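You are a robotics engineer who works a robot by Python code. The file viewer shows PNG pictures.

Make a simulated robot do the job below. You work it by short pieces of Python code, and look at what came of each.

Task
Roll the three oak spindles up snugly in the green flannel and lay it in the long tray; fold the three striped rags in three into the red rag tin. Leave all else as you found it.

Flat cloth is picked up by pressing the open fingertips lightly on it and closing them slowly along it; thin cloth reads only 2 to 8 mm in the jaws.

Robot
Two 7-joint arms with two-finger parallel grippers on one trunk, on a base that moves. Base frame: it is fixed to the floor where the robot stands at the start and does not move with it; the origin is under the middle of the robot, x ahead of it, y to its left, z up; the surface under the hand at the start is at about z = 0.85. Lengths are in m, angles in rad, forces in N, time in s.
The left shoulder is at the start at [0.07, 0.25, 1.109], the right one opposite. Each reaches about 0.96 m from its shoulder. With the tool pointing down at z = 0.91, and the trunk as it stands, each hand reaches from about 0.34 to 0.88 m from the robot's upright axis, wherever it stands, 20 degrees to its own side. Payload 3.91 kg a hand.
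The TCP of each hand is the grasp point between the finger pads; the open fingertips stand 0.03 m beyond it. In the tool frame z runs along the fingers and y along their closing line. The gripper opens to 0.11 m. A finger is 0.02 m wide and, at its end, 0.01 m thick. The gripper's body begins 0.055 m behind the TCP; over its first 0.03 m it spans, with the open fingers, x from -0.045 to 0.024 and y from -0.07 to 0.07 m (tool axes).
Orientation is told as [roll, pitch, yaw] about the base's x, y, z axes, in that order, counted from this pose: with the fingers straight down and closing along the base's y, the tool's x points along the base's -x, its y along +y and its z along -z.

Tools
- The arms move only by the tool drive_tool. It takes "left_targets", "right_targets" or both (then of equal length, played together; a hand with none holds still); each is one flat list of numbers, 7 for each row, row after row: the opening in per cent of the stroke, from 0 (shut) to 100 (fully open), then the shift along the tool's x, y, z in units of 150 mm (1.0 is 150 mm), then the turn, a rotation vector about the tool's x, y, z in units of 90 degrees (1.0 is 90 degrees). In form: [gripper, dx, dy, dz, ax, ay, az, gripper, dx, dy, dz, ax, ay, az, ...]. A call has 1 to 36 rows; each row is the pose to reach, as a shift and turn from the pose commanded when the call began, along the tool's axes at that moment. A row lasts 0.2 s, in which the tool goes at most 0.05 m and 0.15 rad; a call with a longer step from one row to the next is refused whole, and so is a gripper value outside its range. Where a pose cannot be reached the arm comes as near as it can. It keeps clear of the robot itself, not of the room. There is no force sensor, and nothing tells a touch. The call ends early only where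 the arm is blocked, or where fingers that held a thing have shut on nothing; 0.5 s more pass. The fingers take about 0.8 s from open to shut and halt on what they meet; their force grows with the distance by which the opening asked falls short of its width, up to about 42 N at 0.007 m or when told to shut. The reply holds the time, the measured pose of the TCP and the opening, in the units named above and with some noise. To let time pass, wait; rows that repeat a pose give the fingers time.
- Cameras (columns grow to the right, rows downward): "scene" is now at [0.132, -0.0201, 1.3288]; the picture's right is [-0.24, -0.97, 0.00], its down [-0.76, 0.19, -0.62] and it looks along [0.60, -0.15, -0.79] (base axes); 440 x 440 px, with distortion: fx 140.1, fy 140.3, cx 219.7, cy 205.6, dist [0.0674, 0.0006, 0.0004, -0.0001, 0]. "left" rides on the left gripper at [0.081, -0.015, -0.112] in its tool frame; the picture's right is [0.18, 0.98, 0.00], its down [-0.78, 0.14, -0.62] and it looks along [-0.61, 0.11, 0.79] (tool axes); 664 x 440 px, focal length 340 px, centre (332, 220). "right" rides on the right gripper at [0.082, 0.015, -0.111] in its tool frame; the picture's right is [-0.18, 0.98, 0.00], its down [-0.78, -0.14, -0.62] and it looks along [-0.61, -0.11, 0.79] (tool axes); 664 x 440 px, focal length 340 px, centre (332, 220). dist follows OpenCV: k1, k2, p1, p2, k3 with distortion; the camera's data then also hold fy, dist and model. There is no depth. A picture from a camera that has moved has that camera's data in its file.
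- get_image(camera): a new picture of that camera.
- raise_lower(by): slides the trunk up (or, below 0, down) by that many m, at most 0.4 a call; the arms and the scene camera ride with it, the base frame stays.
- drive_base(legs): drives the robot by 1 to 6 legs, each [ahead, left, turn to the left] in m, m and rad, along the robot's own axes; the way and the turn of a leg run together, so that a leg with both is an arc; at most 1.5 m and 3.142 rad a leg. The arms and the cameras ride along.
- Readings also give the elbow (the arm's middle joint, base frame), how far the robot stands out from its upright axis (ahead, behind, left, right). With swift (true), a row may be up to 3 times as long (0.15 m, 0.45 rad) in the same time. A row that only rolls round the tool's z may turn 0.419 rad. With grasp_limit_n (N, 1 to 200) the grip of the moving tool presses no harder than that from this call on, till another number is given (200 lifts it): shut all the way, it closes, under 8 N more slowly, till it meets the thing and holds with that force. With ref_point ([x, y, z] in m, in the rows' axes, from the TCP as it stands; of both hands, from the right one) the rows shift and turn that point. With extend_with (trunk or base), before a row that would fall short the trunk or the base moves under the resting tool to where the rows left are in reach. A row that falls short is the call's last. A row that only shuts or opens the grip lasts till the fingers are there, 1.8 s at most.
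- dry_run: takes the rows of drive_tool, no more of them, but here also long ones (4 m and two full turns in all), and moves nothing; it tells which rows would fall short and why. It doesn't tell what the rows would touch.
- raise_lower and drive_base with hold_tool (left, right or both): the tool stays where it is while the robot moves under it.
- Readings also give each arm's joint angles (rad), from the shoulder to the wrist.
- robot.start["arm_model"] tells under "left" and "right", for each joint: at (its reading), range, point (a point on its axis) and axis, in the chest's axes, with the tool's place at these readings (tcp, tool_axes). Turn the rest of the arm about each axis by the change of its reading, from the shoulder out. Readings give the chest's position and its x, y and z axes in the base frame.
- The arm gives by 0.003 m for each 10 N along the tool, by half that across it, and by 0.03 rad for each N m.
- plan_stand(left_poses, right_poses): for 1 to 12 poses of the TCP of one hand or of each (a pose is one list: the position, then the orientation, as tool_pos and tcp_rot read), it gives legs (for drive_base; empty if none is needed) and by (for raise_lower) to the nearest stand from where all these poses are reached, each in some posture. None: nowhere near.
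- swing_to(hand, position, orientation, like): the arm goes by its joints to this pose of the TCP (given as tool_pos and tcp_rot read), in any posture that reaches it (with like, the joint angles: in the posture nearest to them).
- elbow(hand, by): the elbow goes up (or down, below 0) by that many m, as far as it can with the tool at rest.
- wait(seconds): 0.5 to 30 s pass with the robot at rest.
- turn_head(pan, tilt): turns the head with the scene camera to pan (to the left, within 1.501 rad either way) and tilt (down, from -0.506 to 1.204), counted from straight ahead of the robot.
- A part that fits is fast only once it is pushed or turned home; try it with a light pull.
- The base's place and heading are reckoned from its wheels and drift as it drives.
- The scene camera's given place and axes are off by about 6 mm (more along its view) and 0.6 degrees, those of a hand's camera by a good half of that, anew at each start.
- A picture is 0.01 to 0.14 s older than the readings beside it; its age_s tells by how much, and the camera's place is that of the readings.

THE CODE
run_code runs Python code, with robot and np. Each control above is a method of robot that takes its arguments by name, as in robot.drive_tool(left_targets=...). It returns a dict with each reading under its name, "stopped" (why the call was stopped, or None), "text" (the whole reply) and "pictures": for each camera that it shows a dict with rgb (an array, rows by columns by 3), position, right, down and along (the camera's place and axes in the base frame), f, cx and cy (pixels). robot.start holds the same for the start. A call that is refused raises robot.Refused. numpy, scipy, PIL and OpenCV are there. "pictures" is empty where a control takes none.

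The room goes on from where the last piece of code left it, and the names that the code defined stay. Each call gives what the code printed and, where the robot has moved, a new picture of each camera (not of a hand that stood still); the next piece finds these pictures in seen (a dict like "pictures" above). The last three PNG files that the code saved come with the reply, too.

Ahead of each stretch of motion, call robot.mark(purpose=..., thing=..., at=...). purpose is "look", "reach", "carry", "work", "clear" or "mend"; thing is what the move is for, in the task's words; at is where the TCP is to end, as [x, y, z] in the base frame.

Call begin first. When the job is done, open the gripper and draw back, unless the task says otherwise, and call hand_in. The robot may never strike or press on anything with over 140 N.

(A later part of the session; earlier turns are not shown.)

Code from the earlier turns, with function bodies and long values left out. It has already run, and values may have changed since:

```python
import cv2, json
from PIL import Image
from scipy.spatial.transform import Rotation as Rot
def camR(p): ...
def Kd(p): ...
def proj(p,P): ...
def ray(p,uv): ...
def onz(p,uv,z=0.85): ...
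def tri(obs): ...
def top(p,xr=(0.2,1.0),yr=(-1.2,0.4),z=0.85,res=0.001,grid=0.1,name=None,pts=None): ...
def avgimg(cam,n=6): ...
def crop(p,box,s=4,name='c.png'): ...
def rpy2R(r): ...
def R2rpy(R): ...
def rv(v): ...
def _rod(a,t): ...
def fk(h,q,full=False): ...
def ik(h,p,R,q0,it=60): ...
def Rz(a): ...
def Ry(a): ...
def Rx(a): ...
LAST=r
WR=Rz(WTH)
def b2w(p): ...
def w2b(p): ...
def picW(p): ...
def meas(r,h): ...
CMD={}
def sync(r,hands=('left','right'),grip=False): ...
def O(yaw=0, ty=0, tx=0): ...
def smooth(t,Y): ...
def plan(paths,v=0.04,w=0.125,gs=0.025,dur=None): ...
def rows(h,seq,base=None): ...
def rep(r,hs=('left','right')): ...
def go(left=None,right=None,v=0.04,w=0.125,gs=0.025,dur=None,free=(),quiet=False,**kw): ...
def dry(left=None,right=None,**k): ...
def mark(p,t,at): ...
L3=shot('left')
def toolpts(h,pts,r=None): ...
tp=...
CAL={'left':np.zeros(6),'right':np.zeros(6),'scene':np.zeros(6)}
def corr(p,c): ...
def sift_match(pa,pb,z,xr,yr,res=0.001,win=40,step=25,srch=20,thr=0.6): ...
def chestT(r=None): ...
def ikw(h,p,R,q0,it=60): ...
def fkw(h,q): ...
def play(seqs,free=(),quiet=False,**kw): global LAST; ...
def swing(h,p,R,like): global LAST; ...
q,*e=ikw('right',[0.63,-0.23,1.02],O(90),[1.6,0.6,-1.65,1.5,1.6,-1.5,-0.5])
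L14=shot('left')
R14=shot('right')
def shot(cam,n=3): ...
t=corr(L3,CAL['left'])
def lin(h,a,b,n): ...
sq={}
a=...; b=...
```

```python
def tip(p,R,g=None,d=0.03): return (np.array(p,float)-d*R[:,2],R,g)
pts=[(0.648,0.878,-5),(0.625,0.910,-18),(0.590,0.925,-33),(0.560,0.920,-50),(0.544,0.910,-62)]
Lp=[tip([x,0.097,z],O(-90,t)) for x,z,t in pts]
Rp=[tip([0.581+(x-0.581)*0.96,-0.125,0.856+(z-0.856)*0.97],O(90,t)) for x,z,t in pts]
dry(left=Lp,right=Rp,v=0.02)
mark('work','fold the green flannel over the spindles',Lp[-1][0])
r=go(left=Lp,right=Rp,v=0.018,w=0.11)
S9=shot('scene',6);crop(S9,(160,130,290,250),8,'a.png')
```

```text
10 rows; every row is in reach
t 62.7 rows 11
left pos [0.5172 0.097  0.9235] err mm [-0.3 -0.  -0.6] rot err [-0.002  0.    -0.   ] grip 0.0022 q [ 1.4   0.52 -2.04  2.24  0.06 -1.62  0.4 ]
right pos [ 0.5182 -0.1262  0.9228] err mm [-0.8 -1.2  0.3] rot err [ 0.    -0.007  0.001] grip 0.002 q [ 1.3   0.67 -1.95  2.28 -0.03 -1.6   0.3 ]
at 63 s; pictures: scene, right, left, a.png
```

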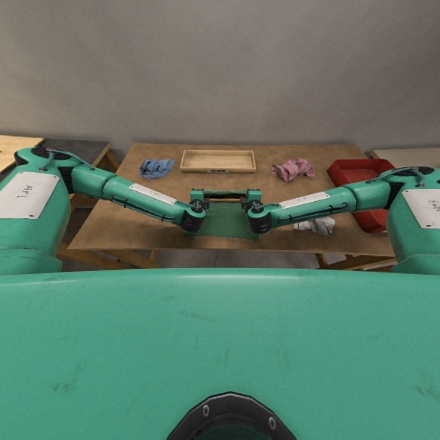

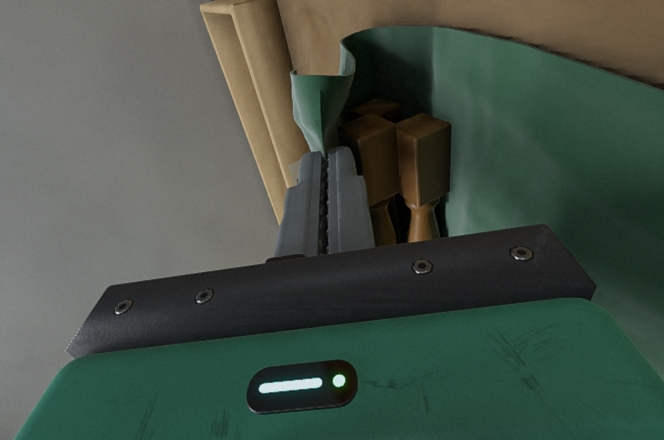

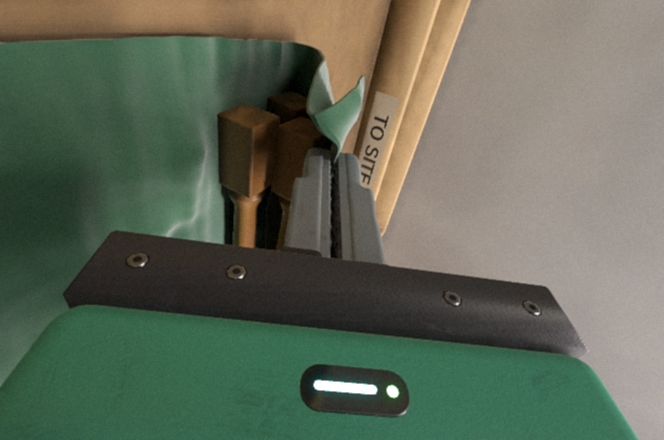

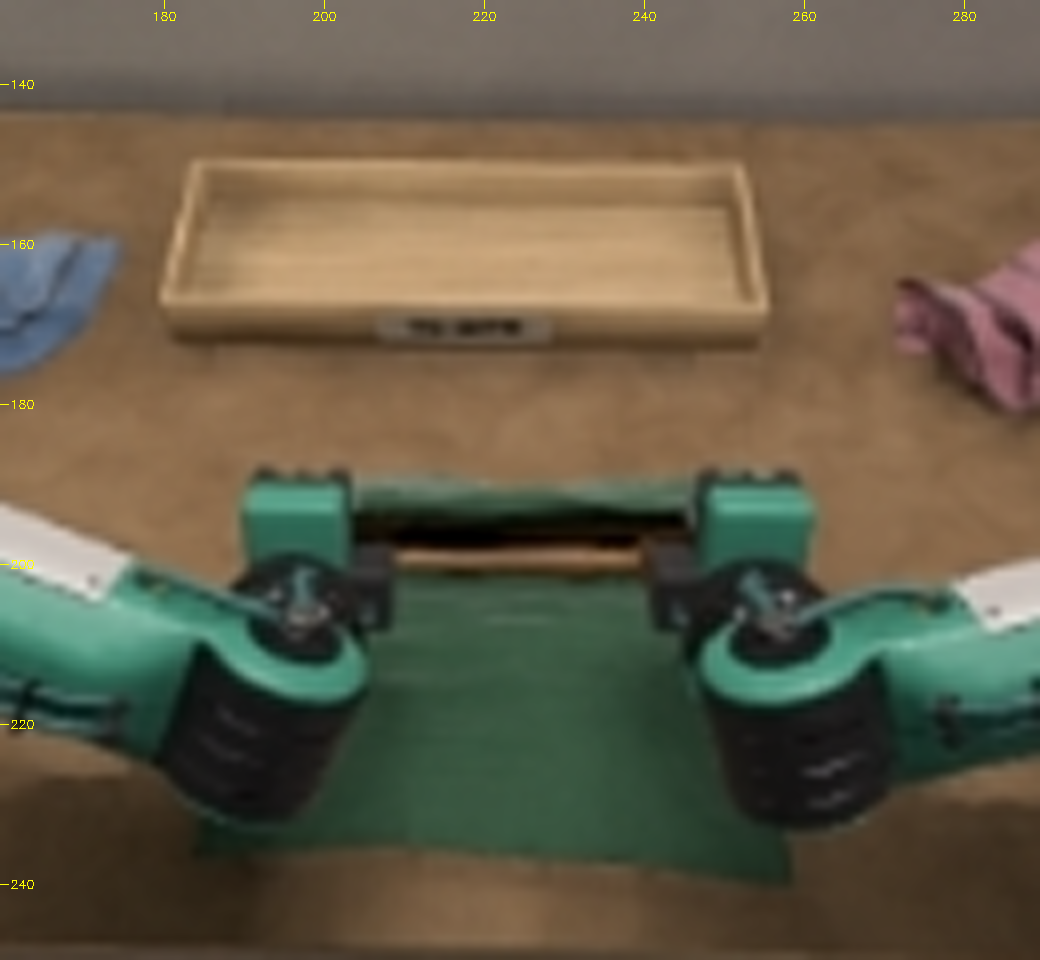

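```python
def side(p,y,xr=(0.46,0.64),zr=(0.84,0.96),res=0.0003,grid=0.02):
    xs=np.arange(xr[0],xr[1],res);zs=np.arange(zr[1],zr[0],-res)
    Z,X=np.meshgrid(zs,xs,indexing='ij')
    uv=np.nan_to_num(proj(p,np.stack([X.ravel(),np.full(X.size,y),Z.ravel()],1)),nan=-10).astype(np.float32).reshape(X.shape+(2,))
    o=cv2.remap(np.ascontiguousarray(p['rgb']),uv[...,0],uv[...,1],cv2.INTER_CUBIC)
    o=(255*(o/255.)**0.7).astype(np.uint8);o2=o.copy()
    for x in np.arange(np.ceil(xr[0]/grid)*grid,xr[1],grid):
        c=int((x-xr[0])/res);cv2.line(o2,(c,0),(c,o.shape[0]),(255,255,0),1);cv2.putText(o,'%.2f'%x,(c+2,12),0,0.4,(255,255,0),1);cv2.putText(o2,'%.2f'%x,(c+2,12),0,0.4,(255,255,0),1)
    for z in np.arange(np.ceil(zr[0]/grid)*grid,zr[1],grid):
        c=int((zr[1]-z)/res);cv2.line(o2,(0,c),(o.shape[1],c),(255,255,0),1);cv2.putText(o,'%.2f'%z,(2,c-2),0,0.4,(255,255,0),1);cv2.putText(o2,'%.2f'%z,(2,c-2),0,0.4,(255,255,0),1)
    return cv2.addWeighted(o,0.8,o2,0.2,0)
def ends(xr=(0.46,0.64),zr=(0.84,0.96),name='e.png'):
    global Lc,Rc
    Lc=shot('left');Rc=shot('right')
    Image.fromarray(np.vstack([np.hstack([side(Lc,0.143,xr,zr),side(Lc,0.108,xr,zr)]),np.hstack([side(Rc,-0.170,xr,zr),side(Rc,-0.134,xr,zr)])])).save(name)
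ends()
print(b2w(LAST['left_elbow']),b2w(LAST['right_elbow']))
a=crop(Lc,(200,20,420,240),3,None);b=crop(Rc,(260,10,480,230),3,None)
Image.fromarray((255*(np.hstack([a,b])/255.)**0.7).astype(np.uint8)).save('a.png')
```

```text
[0.4124 0.4389 1.1403] [ 0.3874 -0.48    1.114 ]
at 67 s; pictures: e.png, a.png
```

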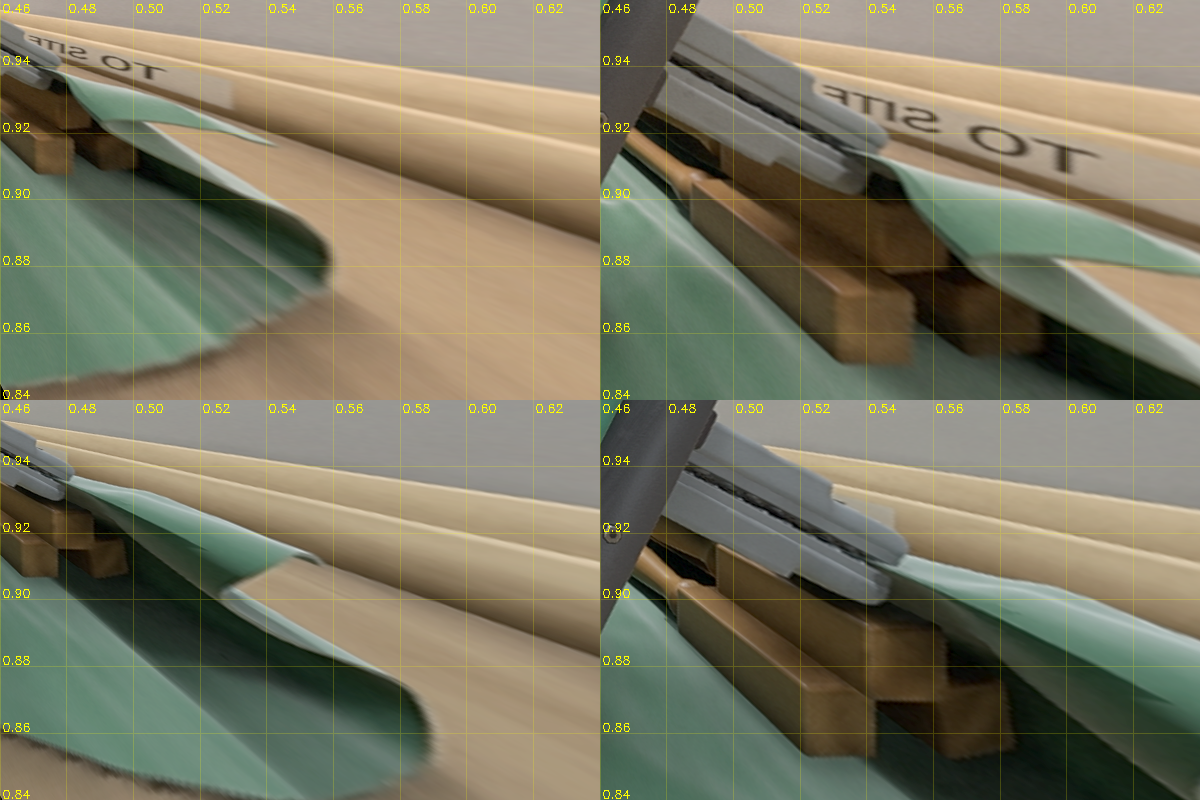

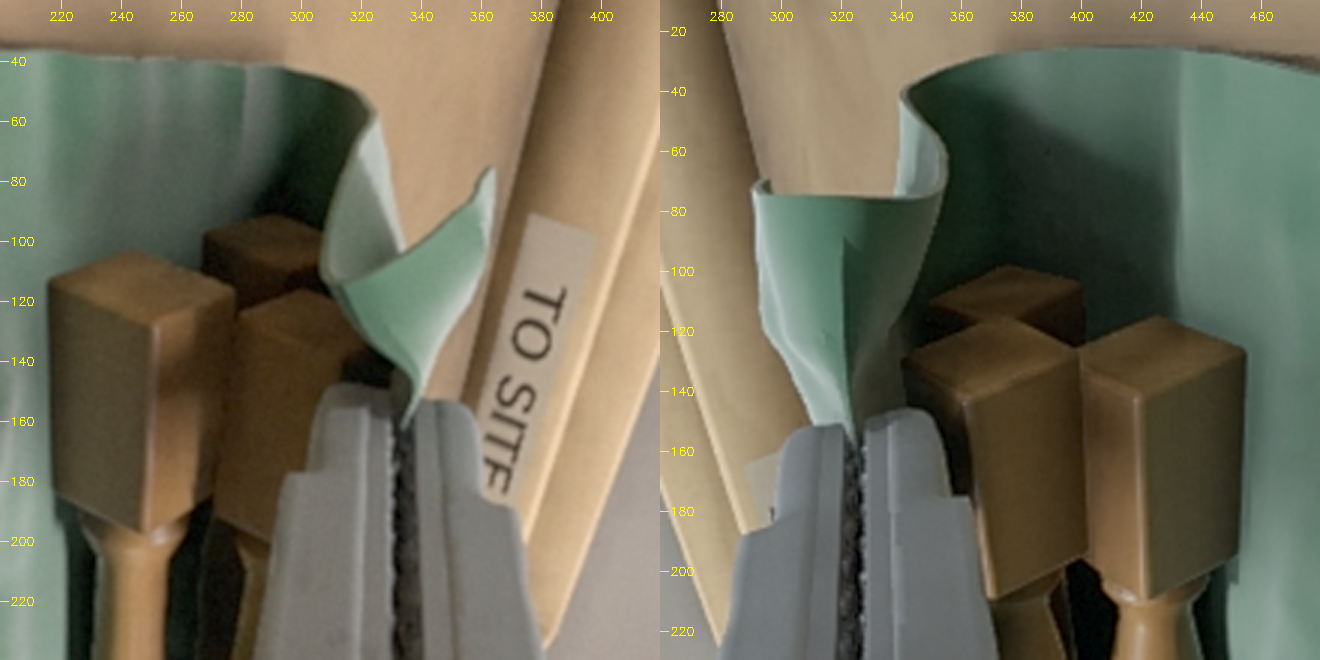

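```python
print('L front',onz(Lc,[(216,114),(243,103.5)],0.8555),onz(Lc,[(251,127),(278,117)],0.8765))
print('L rear',onz(Lc,[(268,97.5),(291,91)],0.8555))
print('L top',onz(Lc,[(279,124),(303,116)],0.8765))
print('R front',onz(Rc,[(455,117),(426,105)],0.8555),onz(Rc,[(420,131.5),(400,117)],0.8765))
print('R rear',onz(Rc,[(400,93),(377,87.5)],0.8555))
print('R top',onz(Rc,[(399,115),(375,104.5)],0.8765),onz(Rc,[(362,132),(341,120)],0.8975))
```

```text
L front [[0.5274 0.11   0.8555]
 [0.5465 0.1106 0.8555]] [[0.5261 0.1116 0.8765]
 [0.547  0.1107 0.8765]]
L rear [[0.5678 0.1091 0.8555]
 [0.5912 0.1081 0.8555]]
L top [[0.5484 0.1067 0.8765]
 [0.5719 0.1047 0.8765]]
R front [[ 0.5197 -0.1397  0.8555]
 [ 0.539  -0.1405  0.8555]] [[ 0.5176 -0.1413  0.8765]
 [ 0.5311 -0.1439  0.8765]]
R rear [[ 0.5595 -0.1419  0.8555]
 [ 0.5815 -0.1405  0.8555]]
R top [[ 0.5318 -0.1446  0.8765]
 [ 0.551  -0.1447  0.8765]] [[ 0.5289 -0.1452  0.8975]
 [ 0.5473 -0.1452  0.8975]]
at 67 s; pictures: none, as the robot has not moved
```

```python
Lc=shot('left',6);Rc=shot('right',6)
def gam(o,g=0.55): return (255*(o/255.)**g).astype(np.uint8)
Image.fromarray(gam(crop(Lc,(205,80,345,250),7,None))).save('a.png')
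Image.fromarray(gam(crop(Rc,(330,75,470,245),7,None))).save('b.png')
```

```text
at 71 s; pictures: a.png, b.png
```

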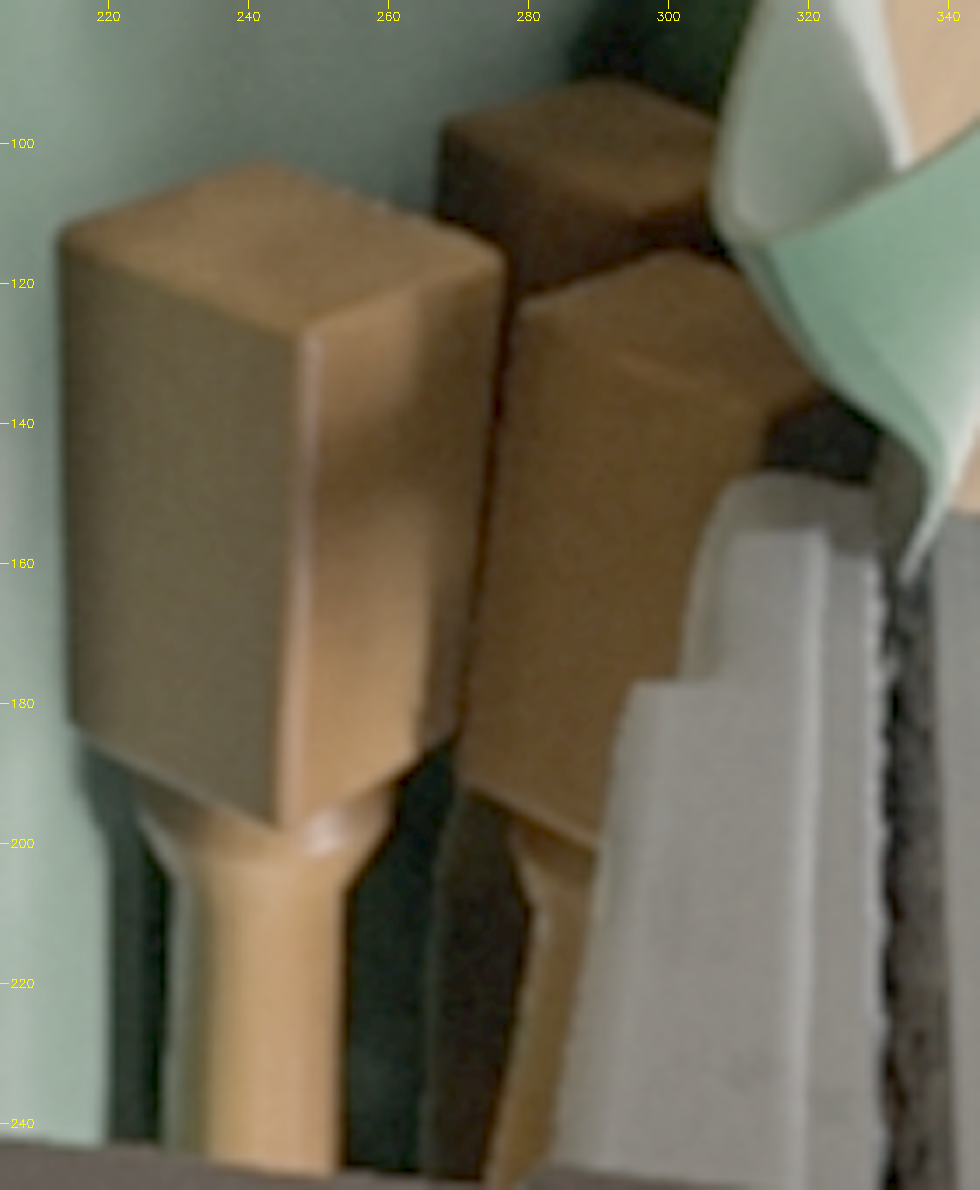

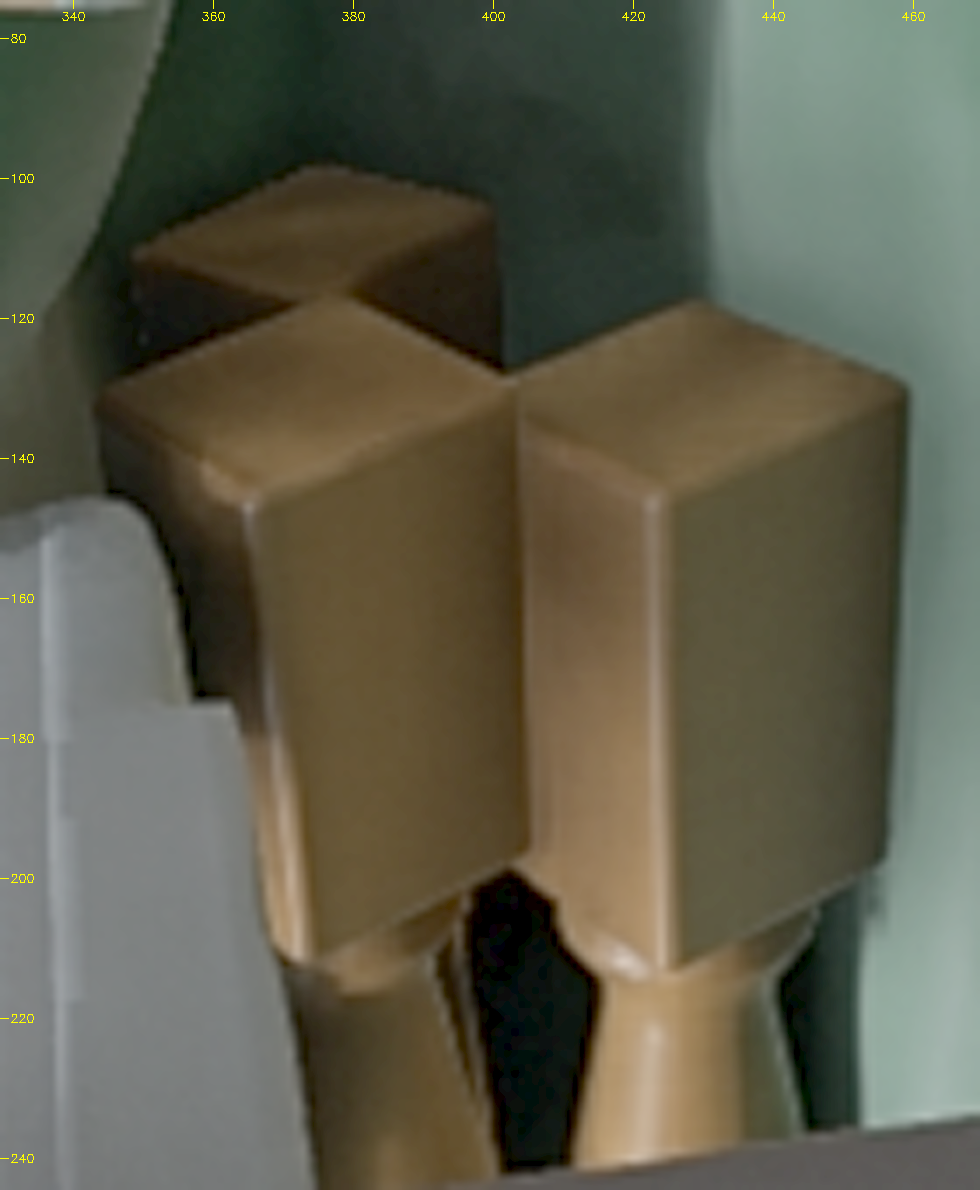

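```python
LAST=robot.wait(seconds=3)
Lc=shot('left',2);Rc=shot('right',2)
Image.fromarray(gam(np.hstack([crop(Lc,(180,20,400,250),3,None),crop(Rc,(280,15,500,245),3,None)]))).save('a.png')
rep(LAST)
```

```text
left pos [0.5174 0.0968 0.9238] err mm [-0.1 -0.2 -0.3] rot err [-0.002  0.    -0.   ] grip 0.0022 q [ 1.4   0.52 -2.04  2.24  0.06 -1.62  0.4 ]
right pos [ 0.5182 -0.1262  0.9228] err mm [-0.8 -1.2  0.3] rot err [ 0.    -0.007  0.001] grip 0.002 q [ 1.3   0.67 -1.95  2.28 -0.03 -1.6   0.3 ]
at 74 s; pictures: scene, a.png
```

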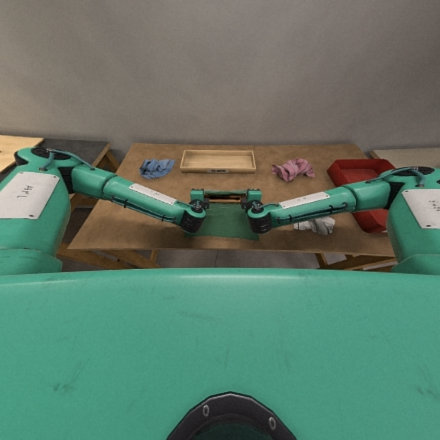

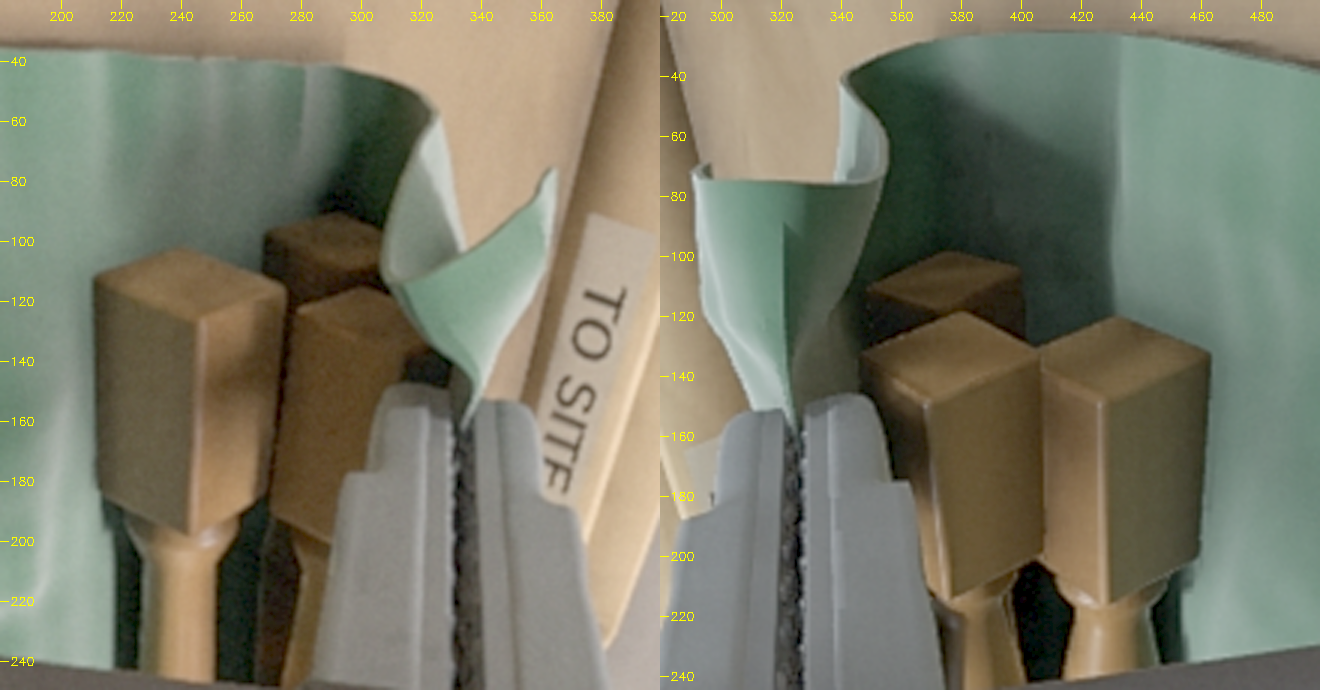

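```python
LAST=robot.wait(seconds=5)
Lc=shot('left',2);Rc=shot('right',2)
Image.fromarray(gam(np.hstack([crop(Lc,(180,20,400,250),3,None),crop(Rc,(280,15,500,245),3,None)]))).save('a.png')
```

```text
at 79 s; pictures: scene, a.png
```

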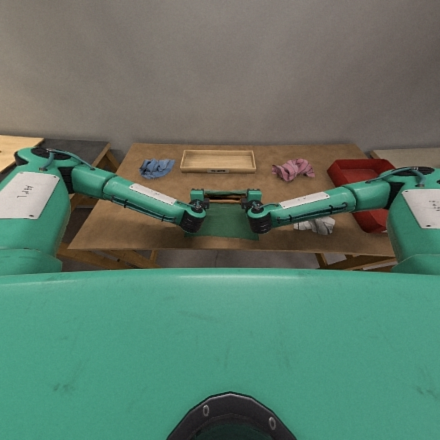

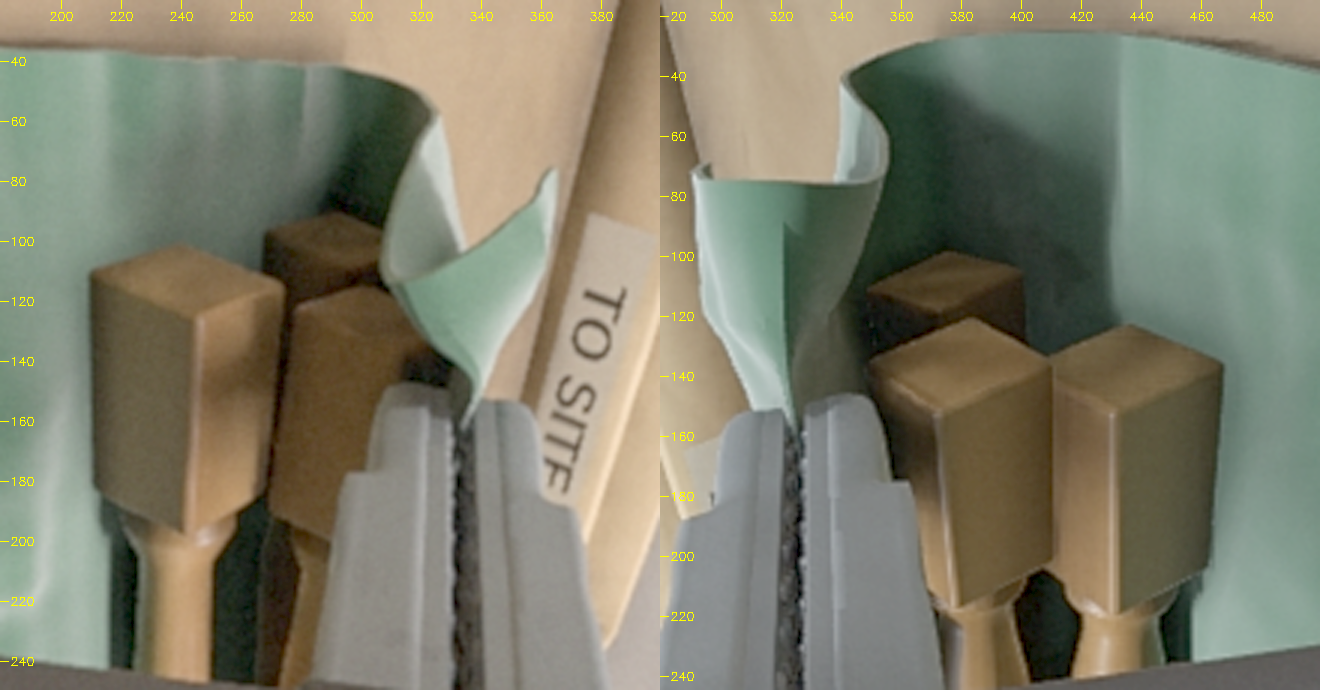

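```python
mark('clear','green flannel flap',[0.545,0.087,0.955])
def rel(h,y,yaw):
    return [tip([0.540,y,0.921],O(yaw,-62),0.026),tip([0.505,y,0.928],O(yaw,-58),0.04),tip([0.52,y,0.94],O(yaw,-25),0.085),tip([0.548,y,0.925],O(yaw,0),0.11)]
r=go(left=rel('left',0.092,-90),right=rel('right',-0.120,90),v=0.025,gs=0.02)
Lc=shot('left',2);Rc=shot('right',2);S9=shot('scene',3)
Image.fromarray(gam(np.hstack([crop(Lc,(200,0,480,260),2.5,None),crop(Rc,(190,0,470,260),2.5,None)]),0.7)).save('a.png');crop(S9,(160,130,290,250),8,'b.png')
```

```text
t 81.8 rows 11
left pos [0.5473 0.0916 0.9551] err mm [-0.7 -0.4  0.1] rot err [-0.005 -0.002  0.003] grip 0.1099 q [ 1.51  0.53 -1.66  1.82  1.48 -1.46 -0.28]
right pos [ 0.5473 -0.1212  0.9562] err mm [-0.7 -1.2  1.2] rot err [0.006 0.    0.005] grip 0.1098 q [ 1.46  0.64 -1.59  1.87  1.45 -1.51 -0.32]
at 82 s; pictures: scene, right, left, a.png, b.png
```

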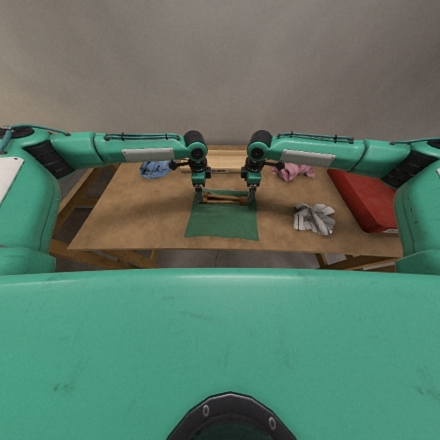

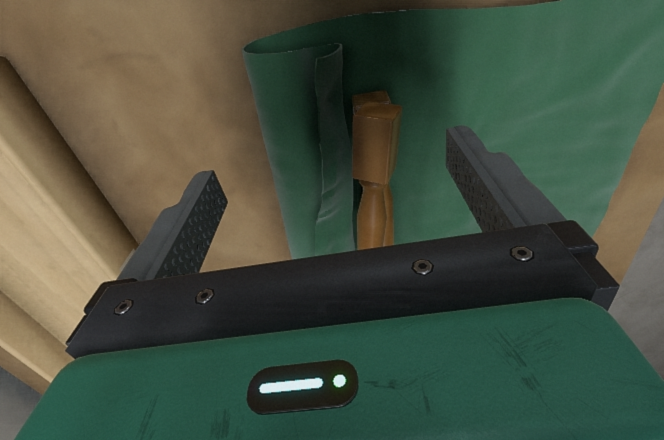

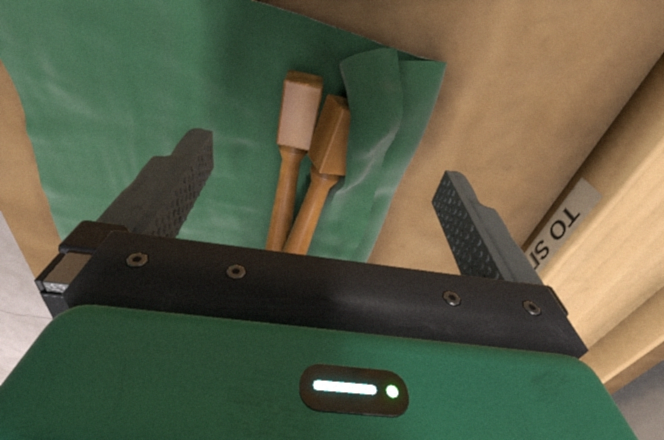

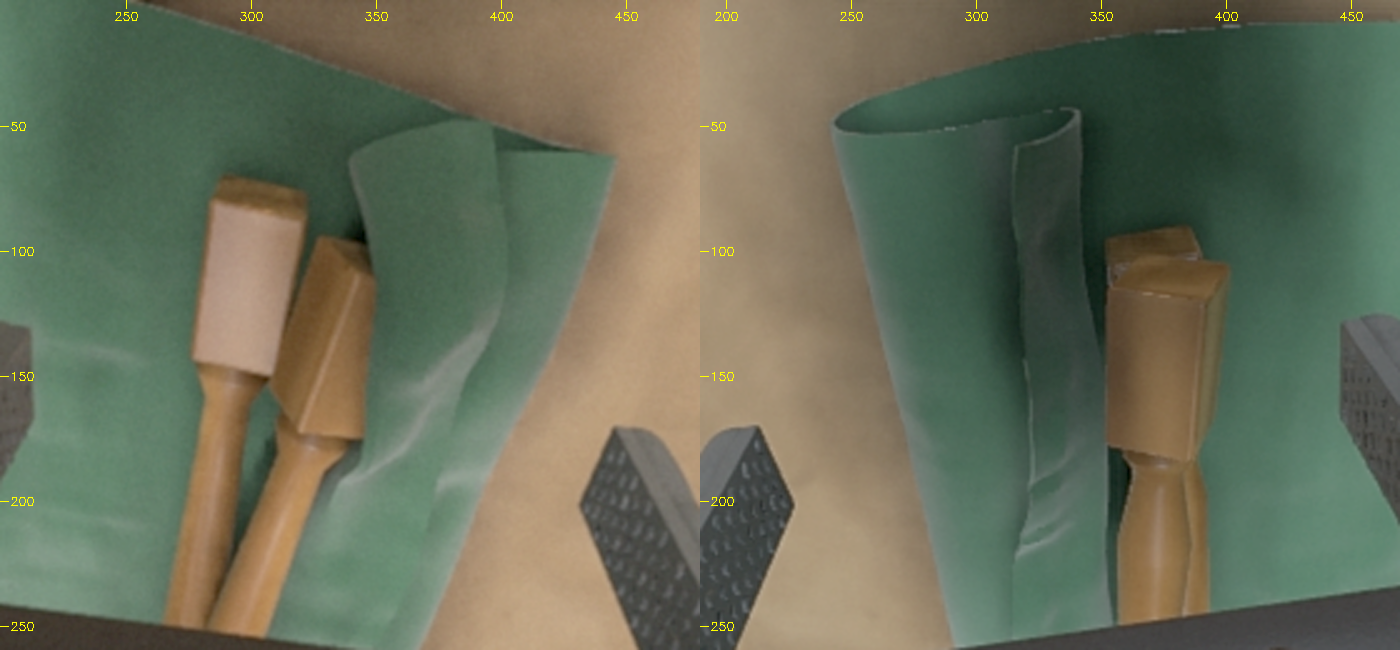

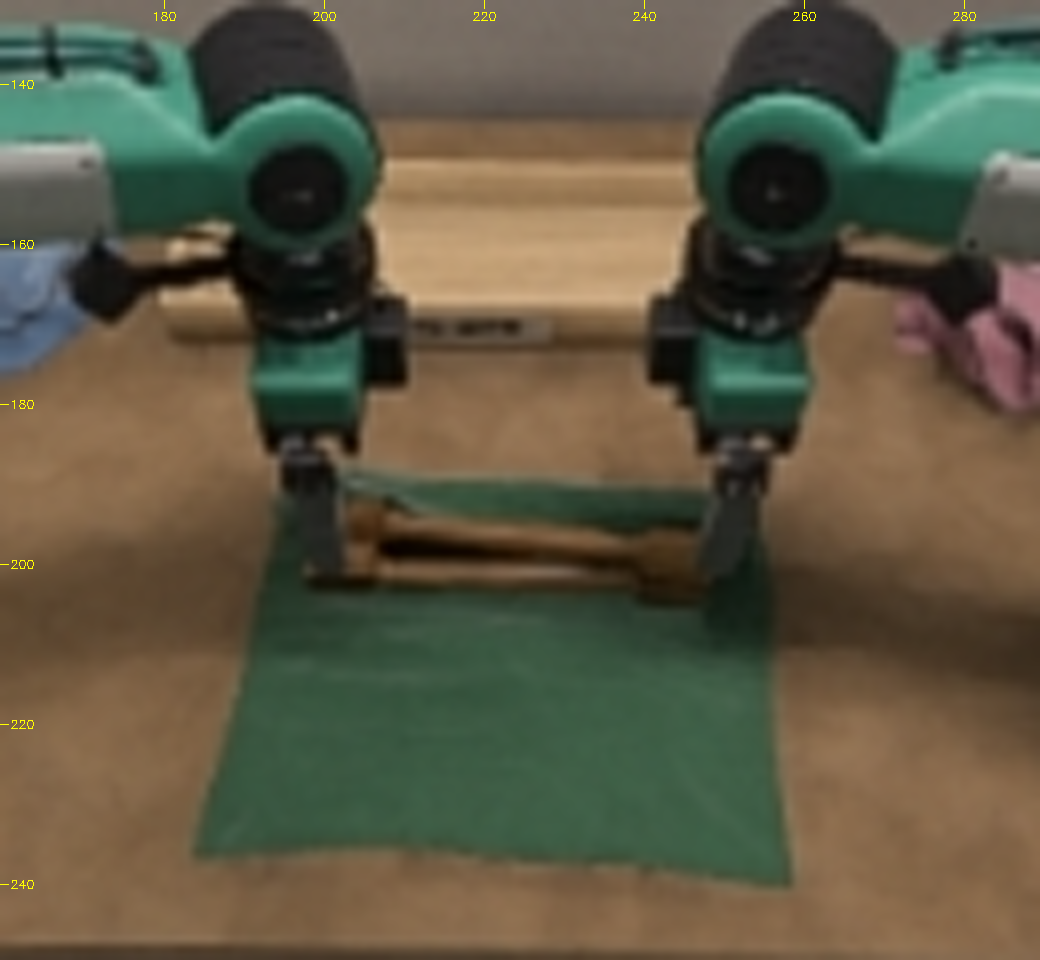

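```python
sync(LAST)
Lc=shot('left',3);Rc=shot('right',3);S9=shot('scene',4)
a=top(Lc,xr=(0.47,0.65),yr=(-0.02,0.18),z=0.877,res=0.0003,grid=0.02);b=top(Rc,xr=(0.47,0.65),yr=(-0.21,-0.01),z=0.898,res=0.0003,grid=0.02)
Image.fromarray(gam(np.hstack([a,b]),0.7)).save('t0.png')
Image.fromarray(gam(crop(Rc,(300,30,440,250),5,None),0.6)).save('a.png')
print(Lc['position'],Rc['position'])
```

```text
[0.5324 0.173  1.067 ] [ 0.5319 -0.2019  1.0683]
at 82 s; pictures: t0.png, a.png
```

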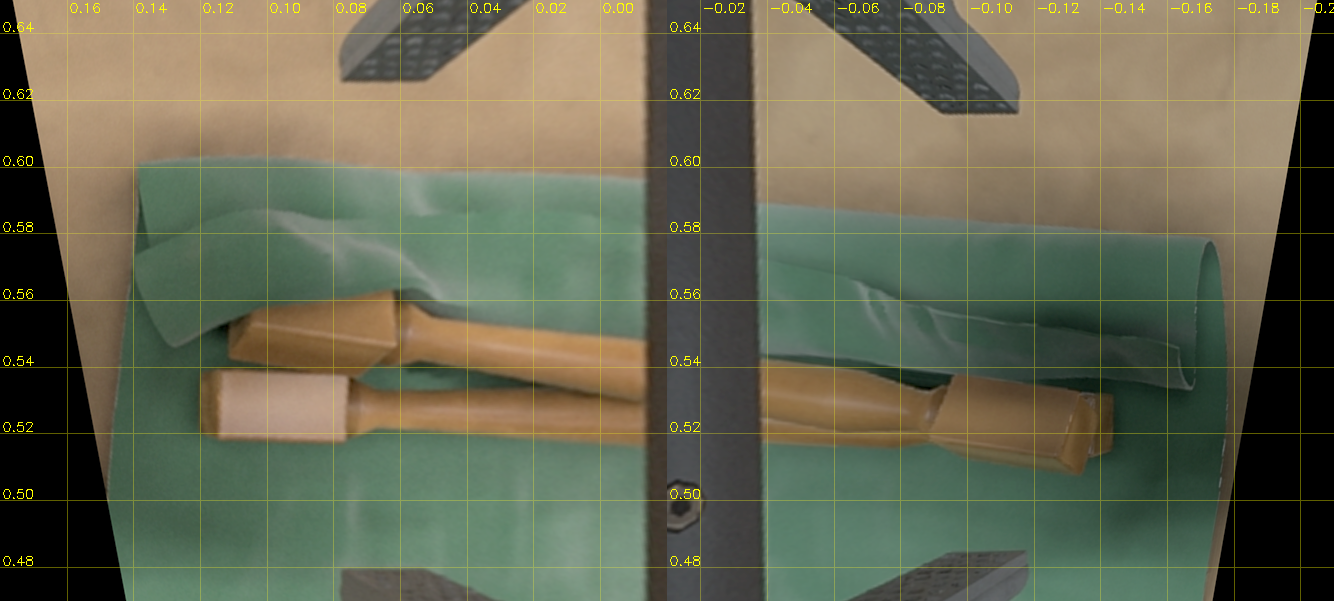

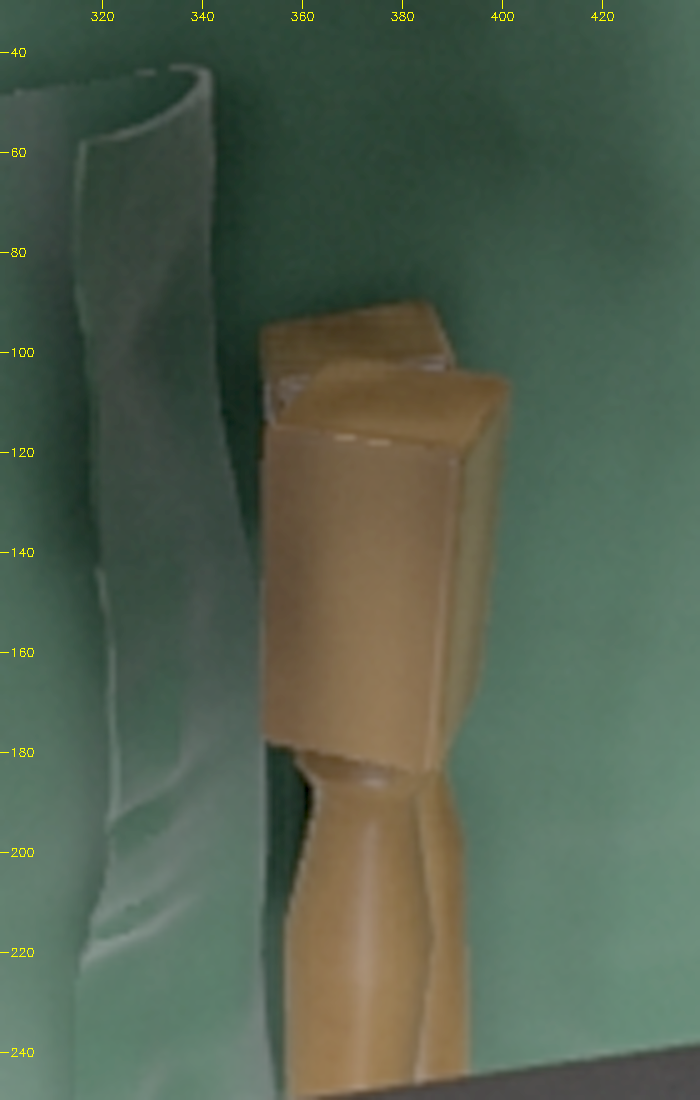

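```python
mark('mend','top oak spindle',[0.523,-0.112,0.913])
go(right=[tip([0.524,-0.113,0.91],O(82,0,4),0.036),tip([0.523,-0.113,0.883],O(82,0,4),0.034)],v=[0.03,0.015],gs=0.03)
r=go(right=[(None,None,0.0)],gs=1)
assert r['right_gripper_width']>0.015
Rc=shot('right',1);Image.fromarray(gam(Rc['rgb'],0.7)).save('a.png')
mark('mend','top oak spindle into the row',[0.487,-0.112,0.91])
r=go(right=[tip([0.520,-0.113,0.897],O(82.5,0,-1)),tip([0.497,-0.113,0.897],O(85.5,0,-2)),tip([0.487,-0.112,0.880],O(86,0,0))],v=0.012)
Lc=shot('left',2);Rc=shot('right',2)
a=top(Lc,xr=(0.45,0.63),yr=(-0.02,0.18),z=0.877,res=0.0003,grid=0.02);b=top(Rc,xr=(0.45,0.63),yr=(-0.21,-0.01),z=0.877,res=0.0003,grid=0.02)
Image.fromarray(gam(np.hstack([a,b]),0.7)).save('t0.png')
```

```text
t 83.3 rows 5
right pos [ 0.5227 -0.1108  0.9119] err mm [-0.3  0.1 -1. ] rot err [-0.009 -0.008  0.002] grip 0.0329 q [ 1.41  0.59 -1.66  1.9   1.36 -1.52 -0.08]
t 83.9 rows 1
right pos [ 0.5227 -0.111   0.912 ] err mm [-0.3 -0.1 -0.9] rot err [-0.009 -0.006  0.003] grip 0.0209 q [ 1.41  0.59 -1.66  1.9   1.36 -1.52 -0.08]
t 85.4 rows 5
right pos [ 0.4869 -0.1121  0.9089] err mm [-0.1 -0.1 -1.1] rot err [-0.005 -0.004  0.001] grip 0.0209 q [ 1.38  0.65 -1.65  2.02  1.34 -1.47 -0.1 ]
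at 85 s; pictures: scene, right, a.png, t0.png
```

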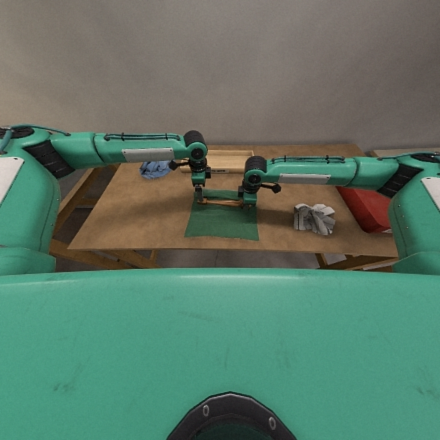

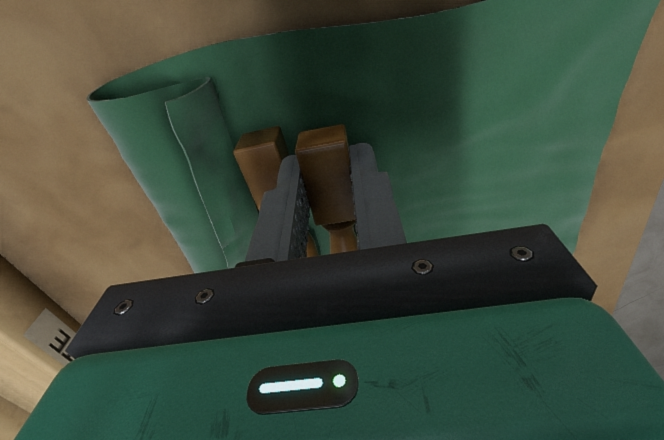

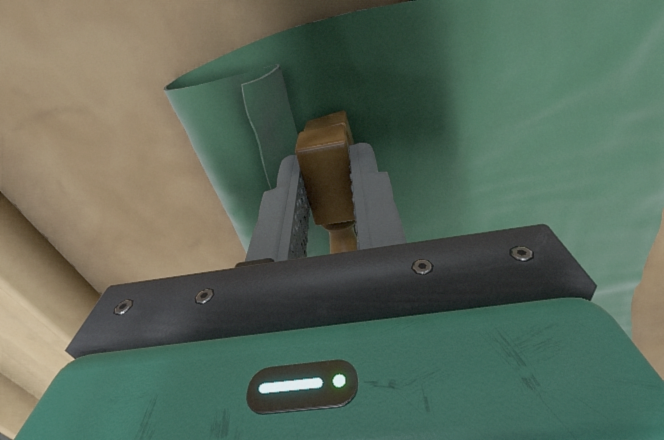

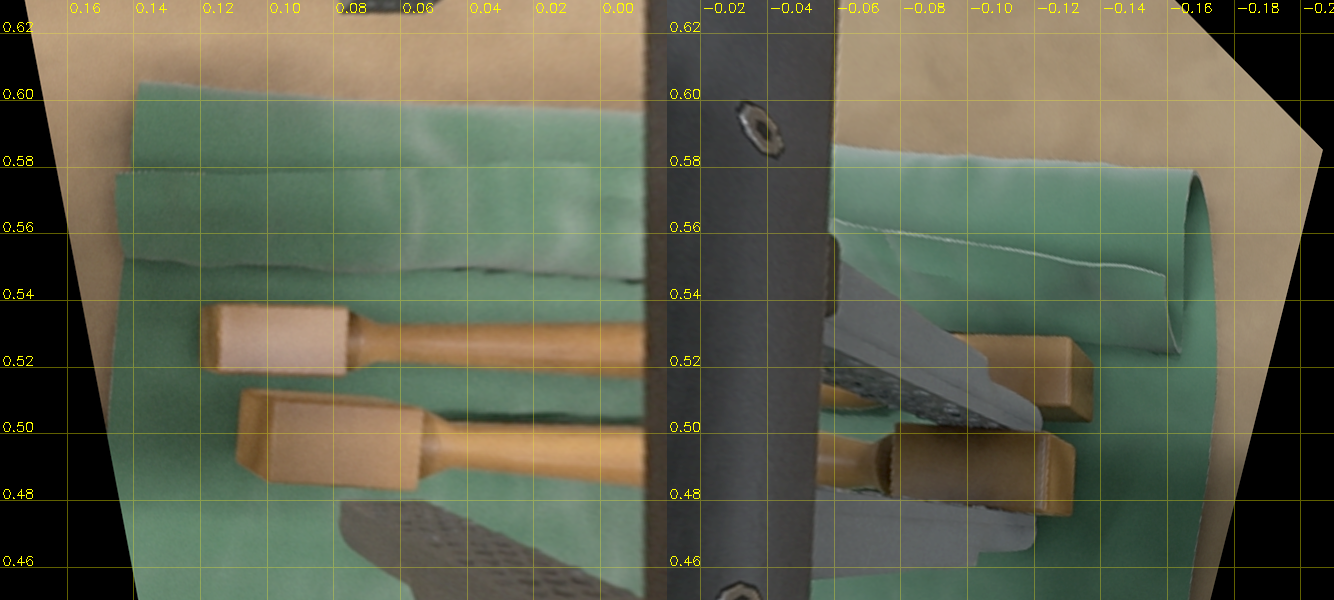

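```python
go(right=[tip([0.487,-0.1125,0.8605],O(85.3,0,0))],v=0.008)
mark('clear','top oak spindle',[0.55,-0.15,0.935])
go(right=[tip([0.486,-0.1125,0.8605],O(85.3,0,0),0.026)],gs=1,dur=[2],quiet=True)
mark('reach','green flannel flap',[0.555,-0.14,0.935])
pl=CMD['left'][0]
r=go(right=[tip([0.486,-0.1125,0.885],O(85.3),0.026),tip([0.52,-0.12,0.908],O(88),0.04),tip([0.548,-0.125,0.905],O(90),0.045)],
     left=[(pl,None,0.09),(pl+[0.008,0.003,-0.01],None,0.06),tip([0.565,0.097,0.905],O(-90),0.045)],v=0.02,free=('left','right'))
Lc=shot('left',2);Rc=shot('right',2)
a=top(Lc,xr=(0.45,0.63),yr=(-0.02,0.18),z=0.877,res=0.0003,grid=0.02);b=top(Rc,xr=(0.45,0.63),yr=(-0.21,-0.01),z=0.877,res=0.0003,grid=0.02)
Image.fromarray(gam(np.hstack([a,b]),0.7)).save('t0.png')
Image.fromarray(gam(np.hstack([crop(Lc,(200,0,480,260),2.5,None),crop(Rc,(190,0,470,260),2.5,None)]),0.7)).save('a.png')
```

```text
t 86.4 rows 3
right pos [ 0.4866 -0.1131  0.8892] err mm [-0.4 -0.6 -1.3] rot err [-0.005 -0.002  0.004] grip 0.0209 q [ 1.36  0.64 -1.68  2.    1.31 -1.44 -0.09]
t 89.2 rows 5
left pos [0.566  0.0974 0.9351] err mm [1.  0.4 0.1] rot err [ 0.003 -0.    -0.002] grip 0.0559 q [ 1.48  0.52 -1.67  1.75  1.46 -1.45 -0.34]
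right pos [ 0.5479 -0.1255  0.9337] err mm [-0.1 -0.5 -1.3] rot err [-0.002 -0.002 -0.002] grip 0.0455 q [ 1.44  0.64 -1.62  1.86  1.42 -1.48 -0.32]
at 89 s; pictures: scene, right, left, t0.png, a.png
```

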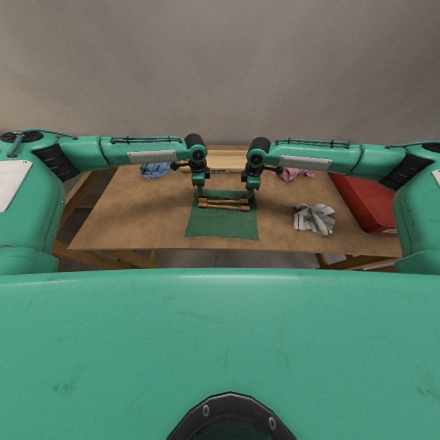

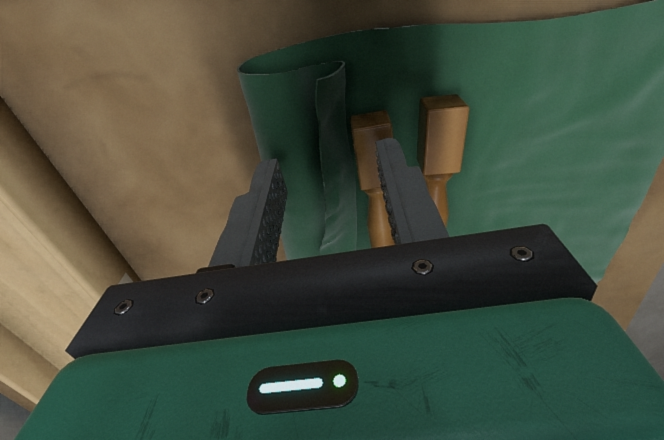

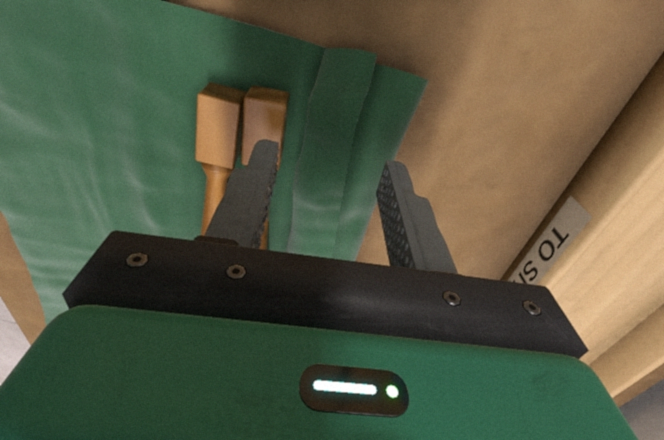

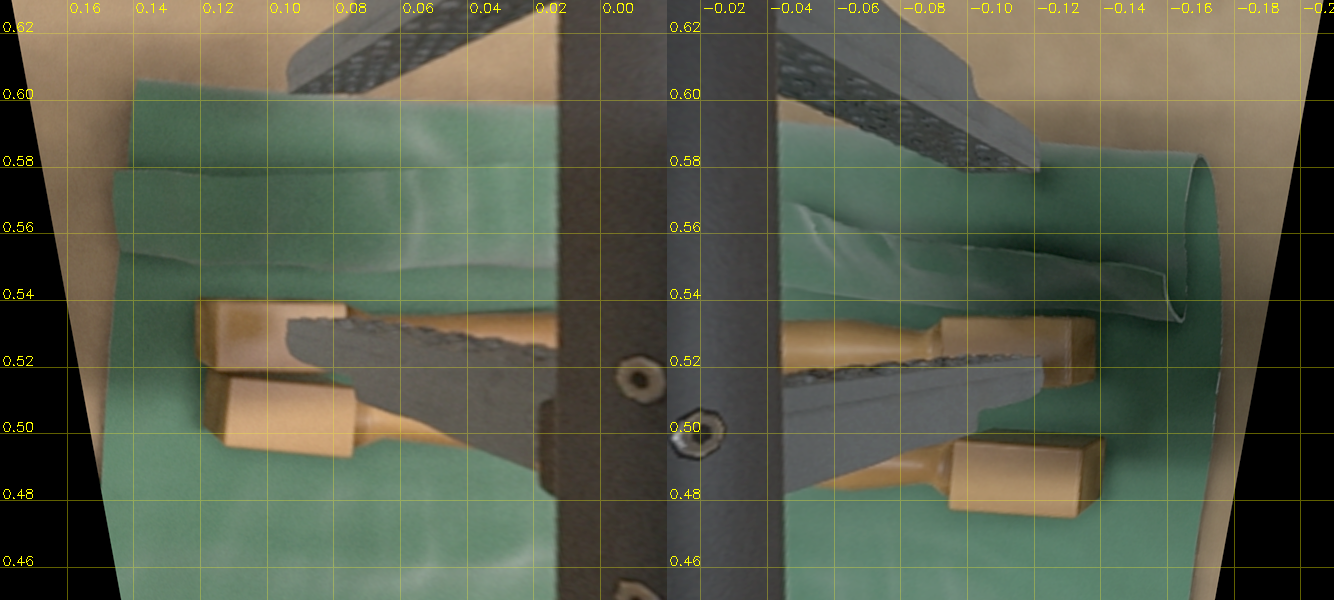

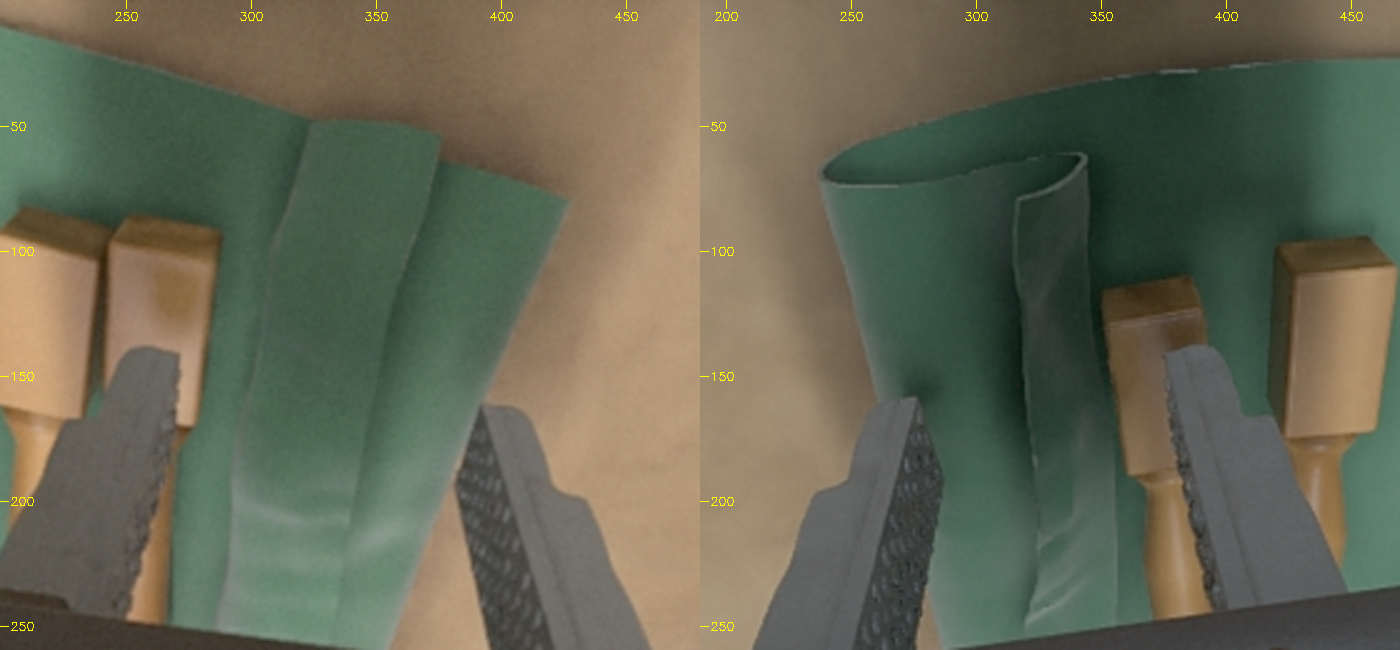

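```python
La,Ra=Lc,Rc
mark('reach','corners of the green flannel flap',[0.565,0.128,0.918])
r=go(left=[tip([0.566,0.129,0.888],O(-90),0.04)],right=[tip([0.544,-0.150,0.888],O(90),0.03)],v=0.015,free=('left','right'))
Lc=shot('left',3);Rc=shot('right',3)
Image.fromarray(gam(np.hstack([crop(Lc,(240,40,460,240),3,None),crop(Rc,(200,40,420,240),3,None)]),0.7)).save('a.png')
Image.fromarray(gam(np.hstack([crop(La,(240,20,460,220),3,None),crop(Ra,(200,20,420,220),3,None)]),0.7)).save('b.png')
```

```text
t 90.5 rows 3
left pos [0.5655 0.1287 0.9176] err mm [-0.5 -0.3 -0.4] rot err [ 0.006  0.003 -0.004] grip 0.0399 q [ 1.46  0.58 -1.68  1.77  1.44 -1.43 -0.39]
right pos [ 0.5443 -0.1497  0.9182] err mm [0.3 0.3 0.2] rot err [-0.002  0.    -0.002] grip 0.0304 q [ 1.41  0.7  -1.64  1.88  1.4  -1.45 -0.35]
at 90 s; pictures: scene, right, left, a.png, b.png
```

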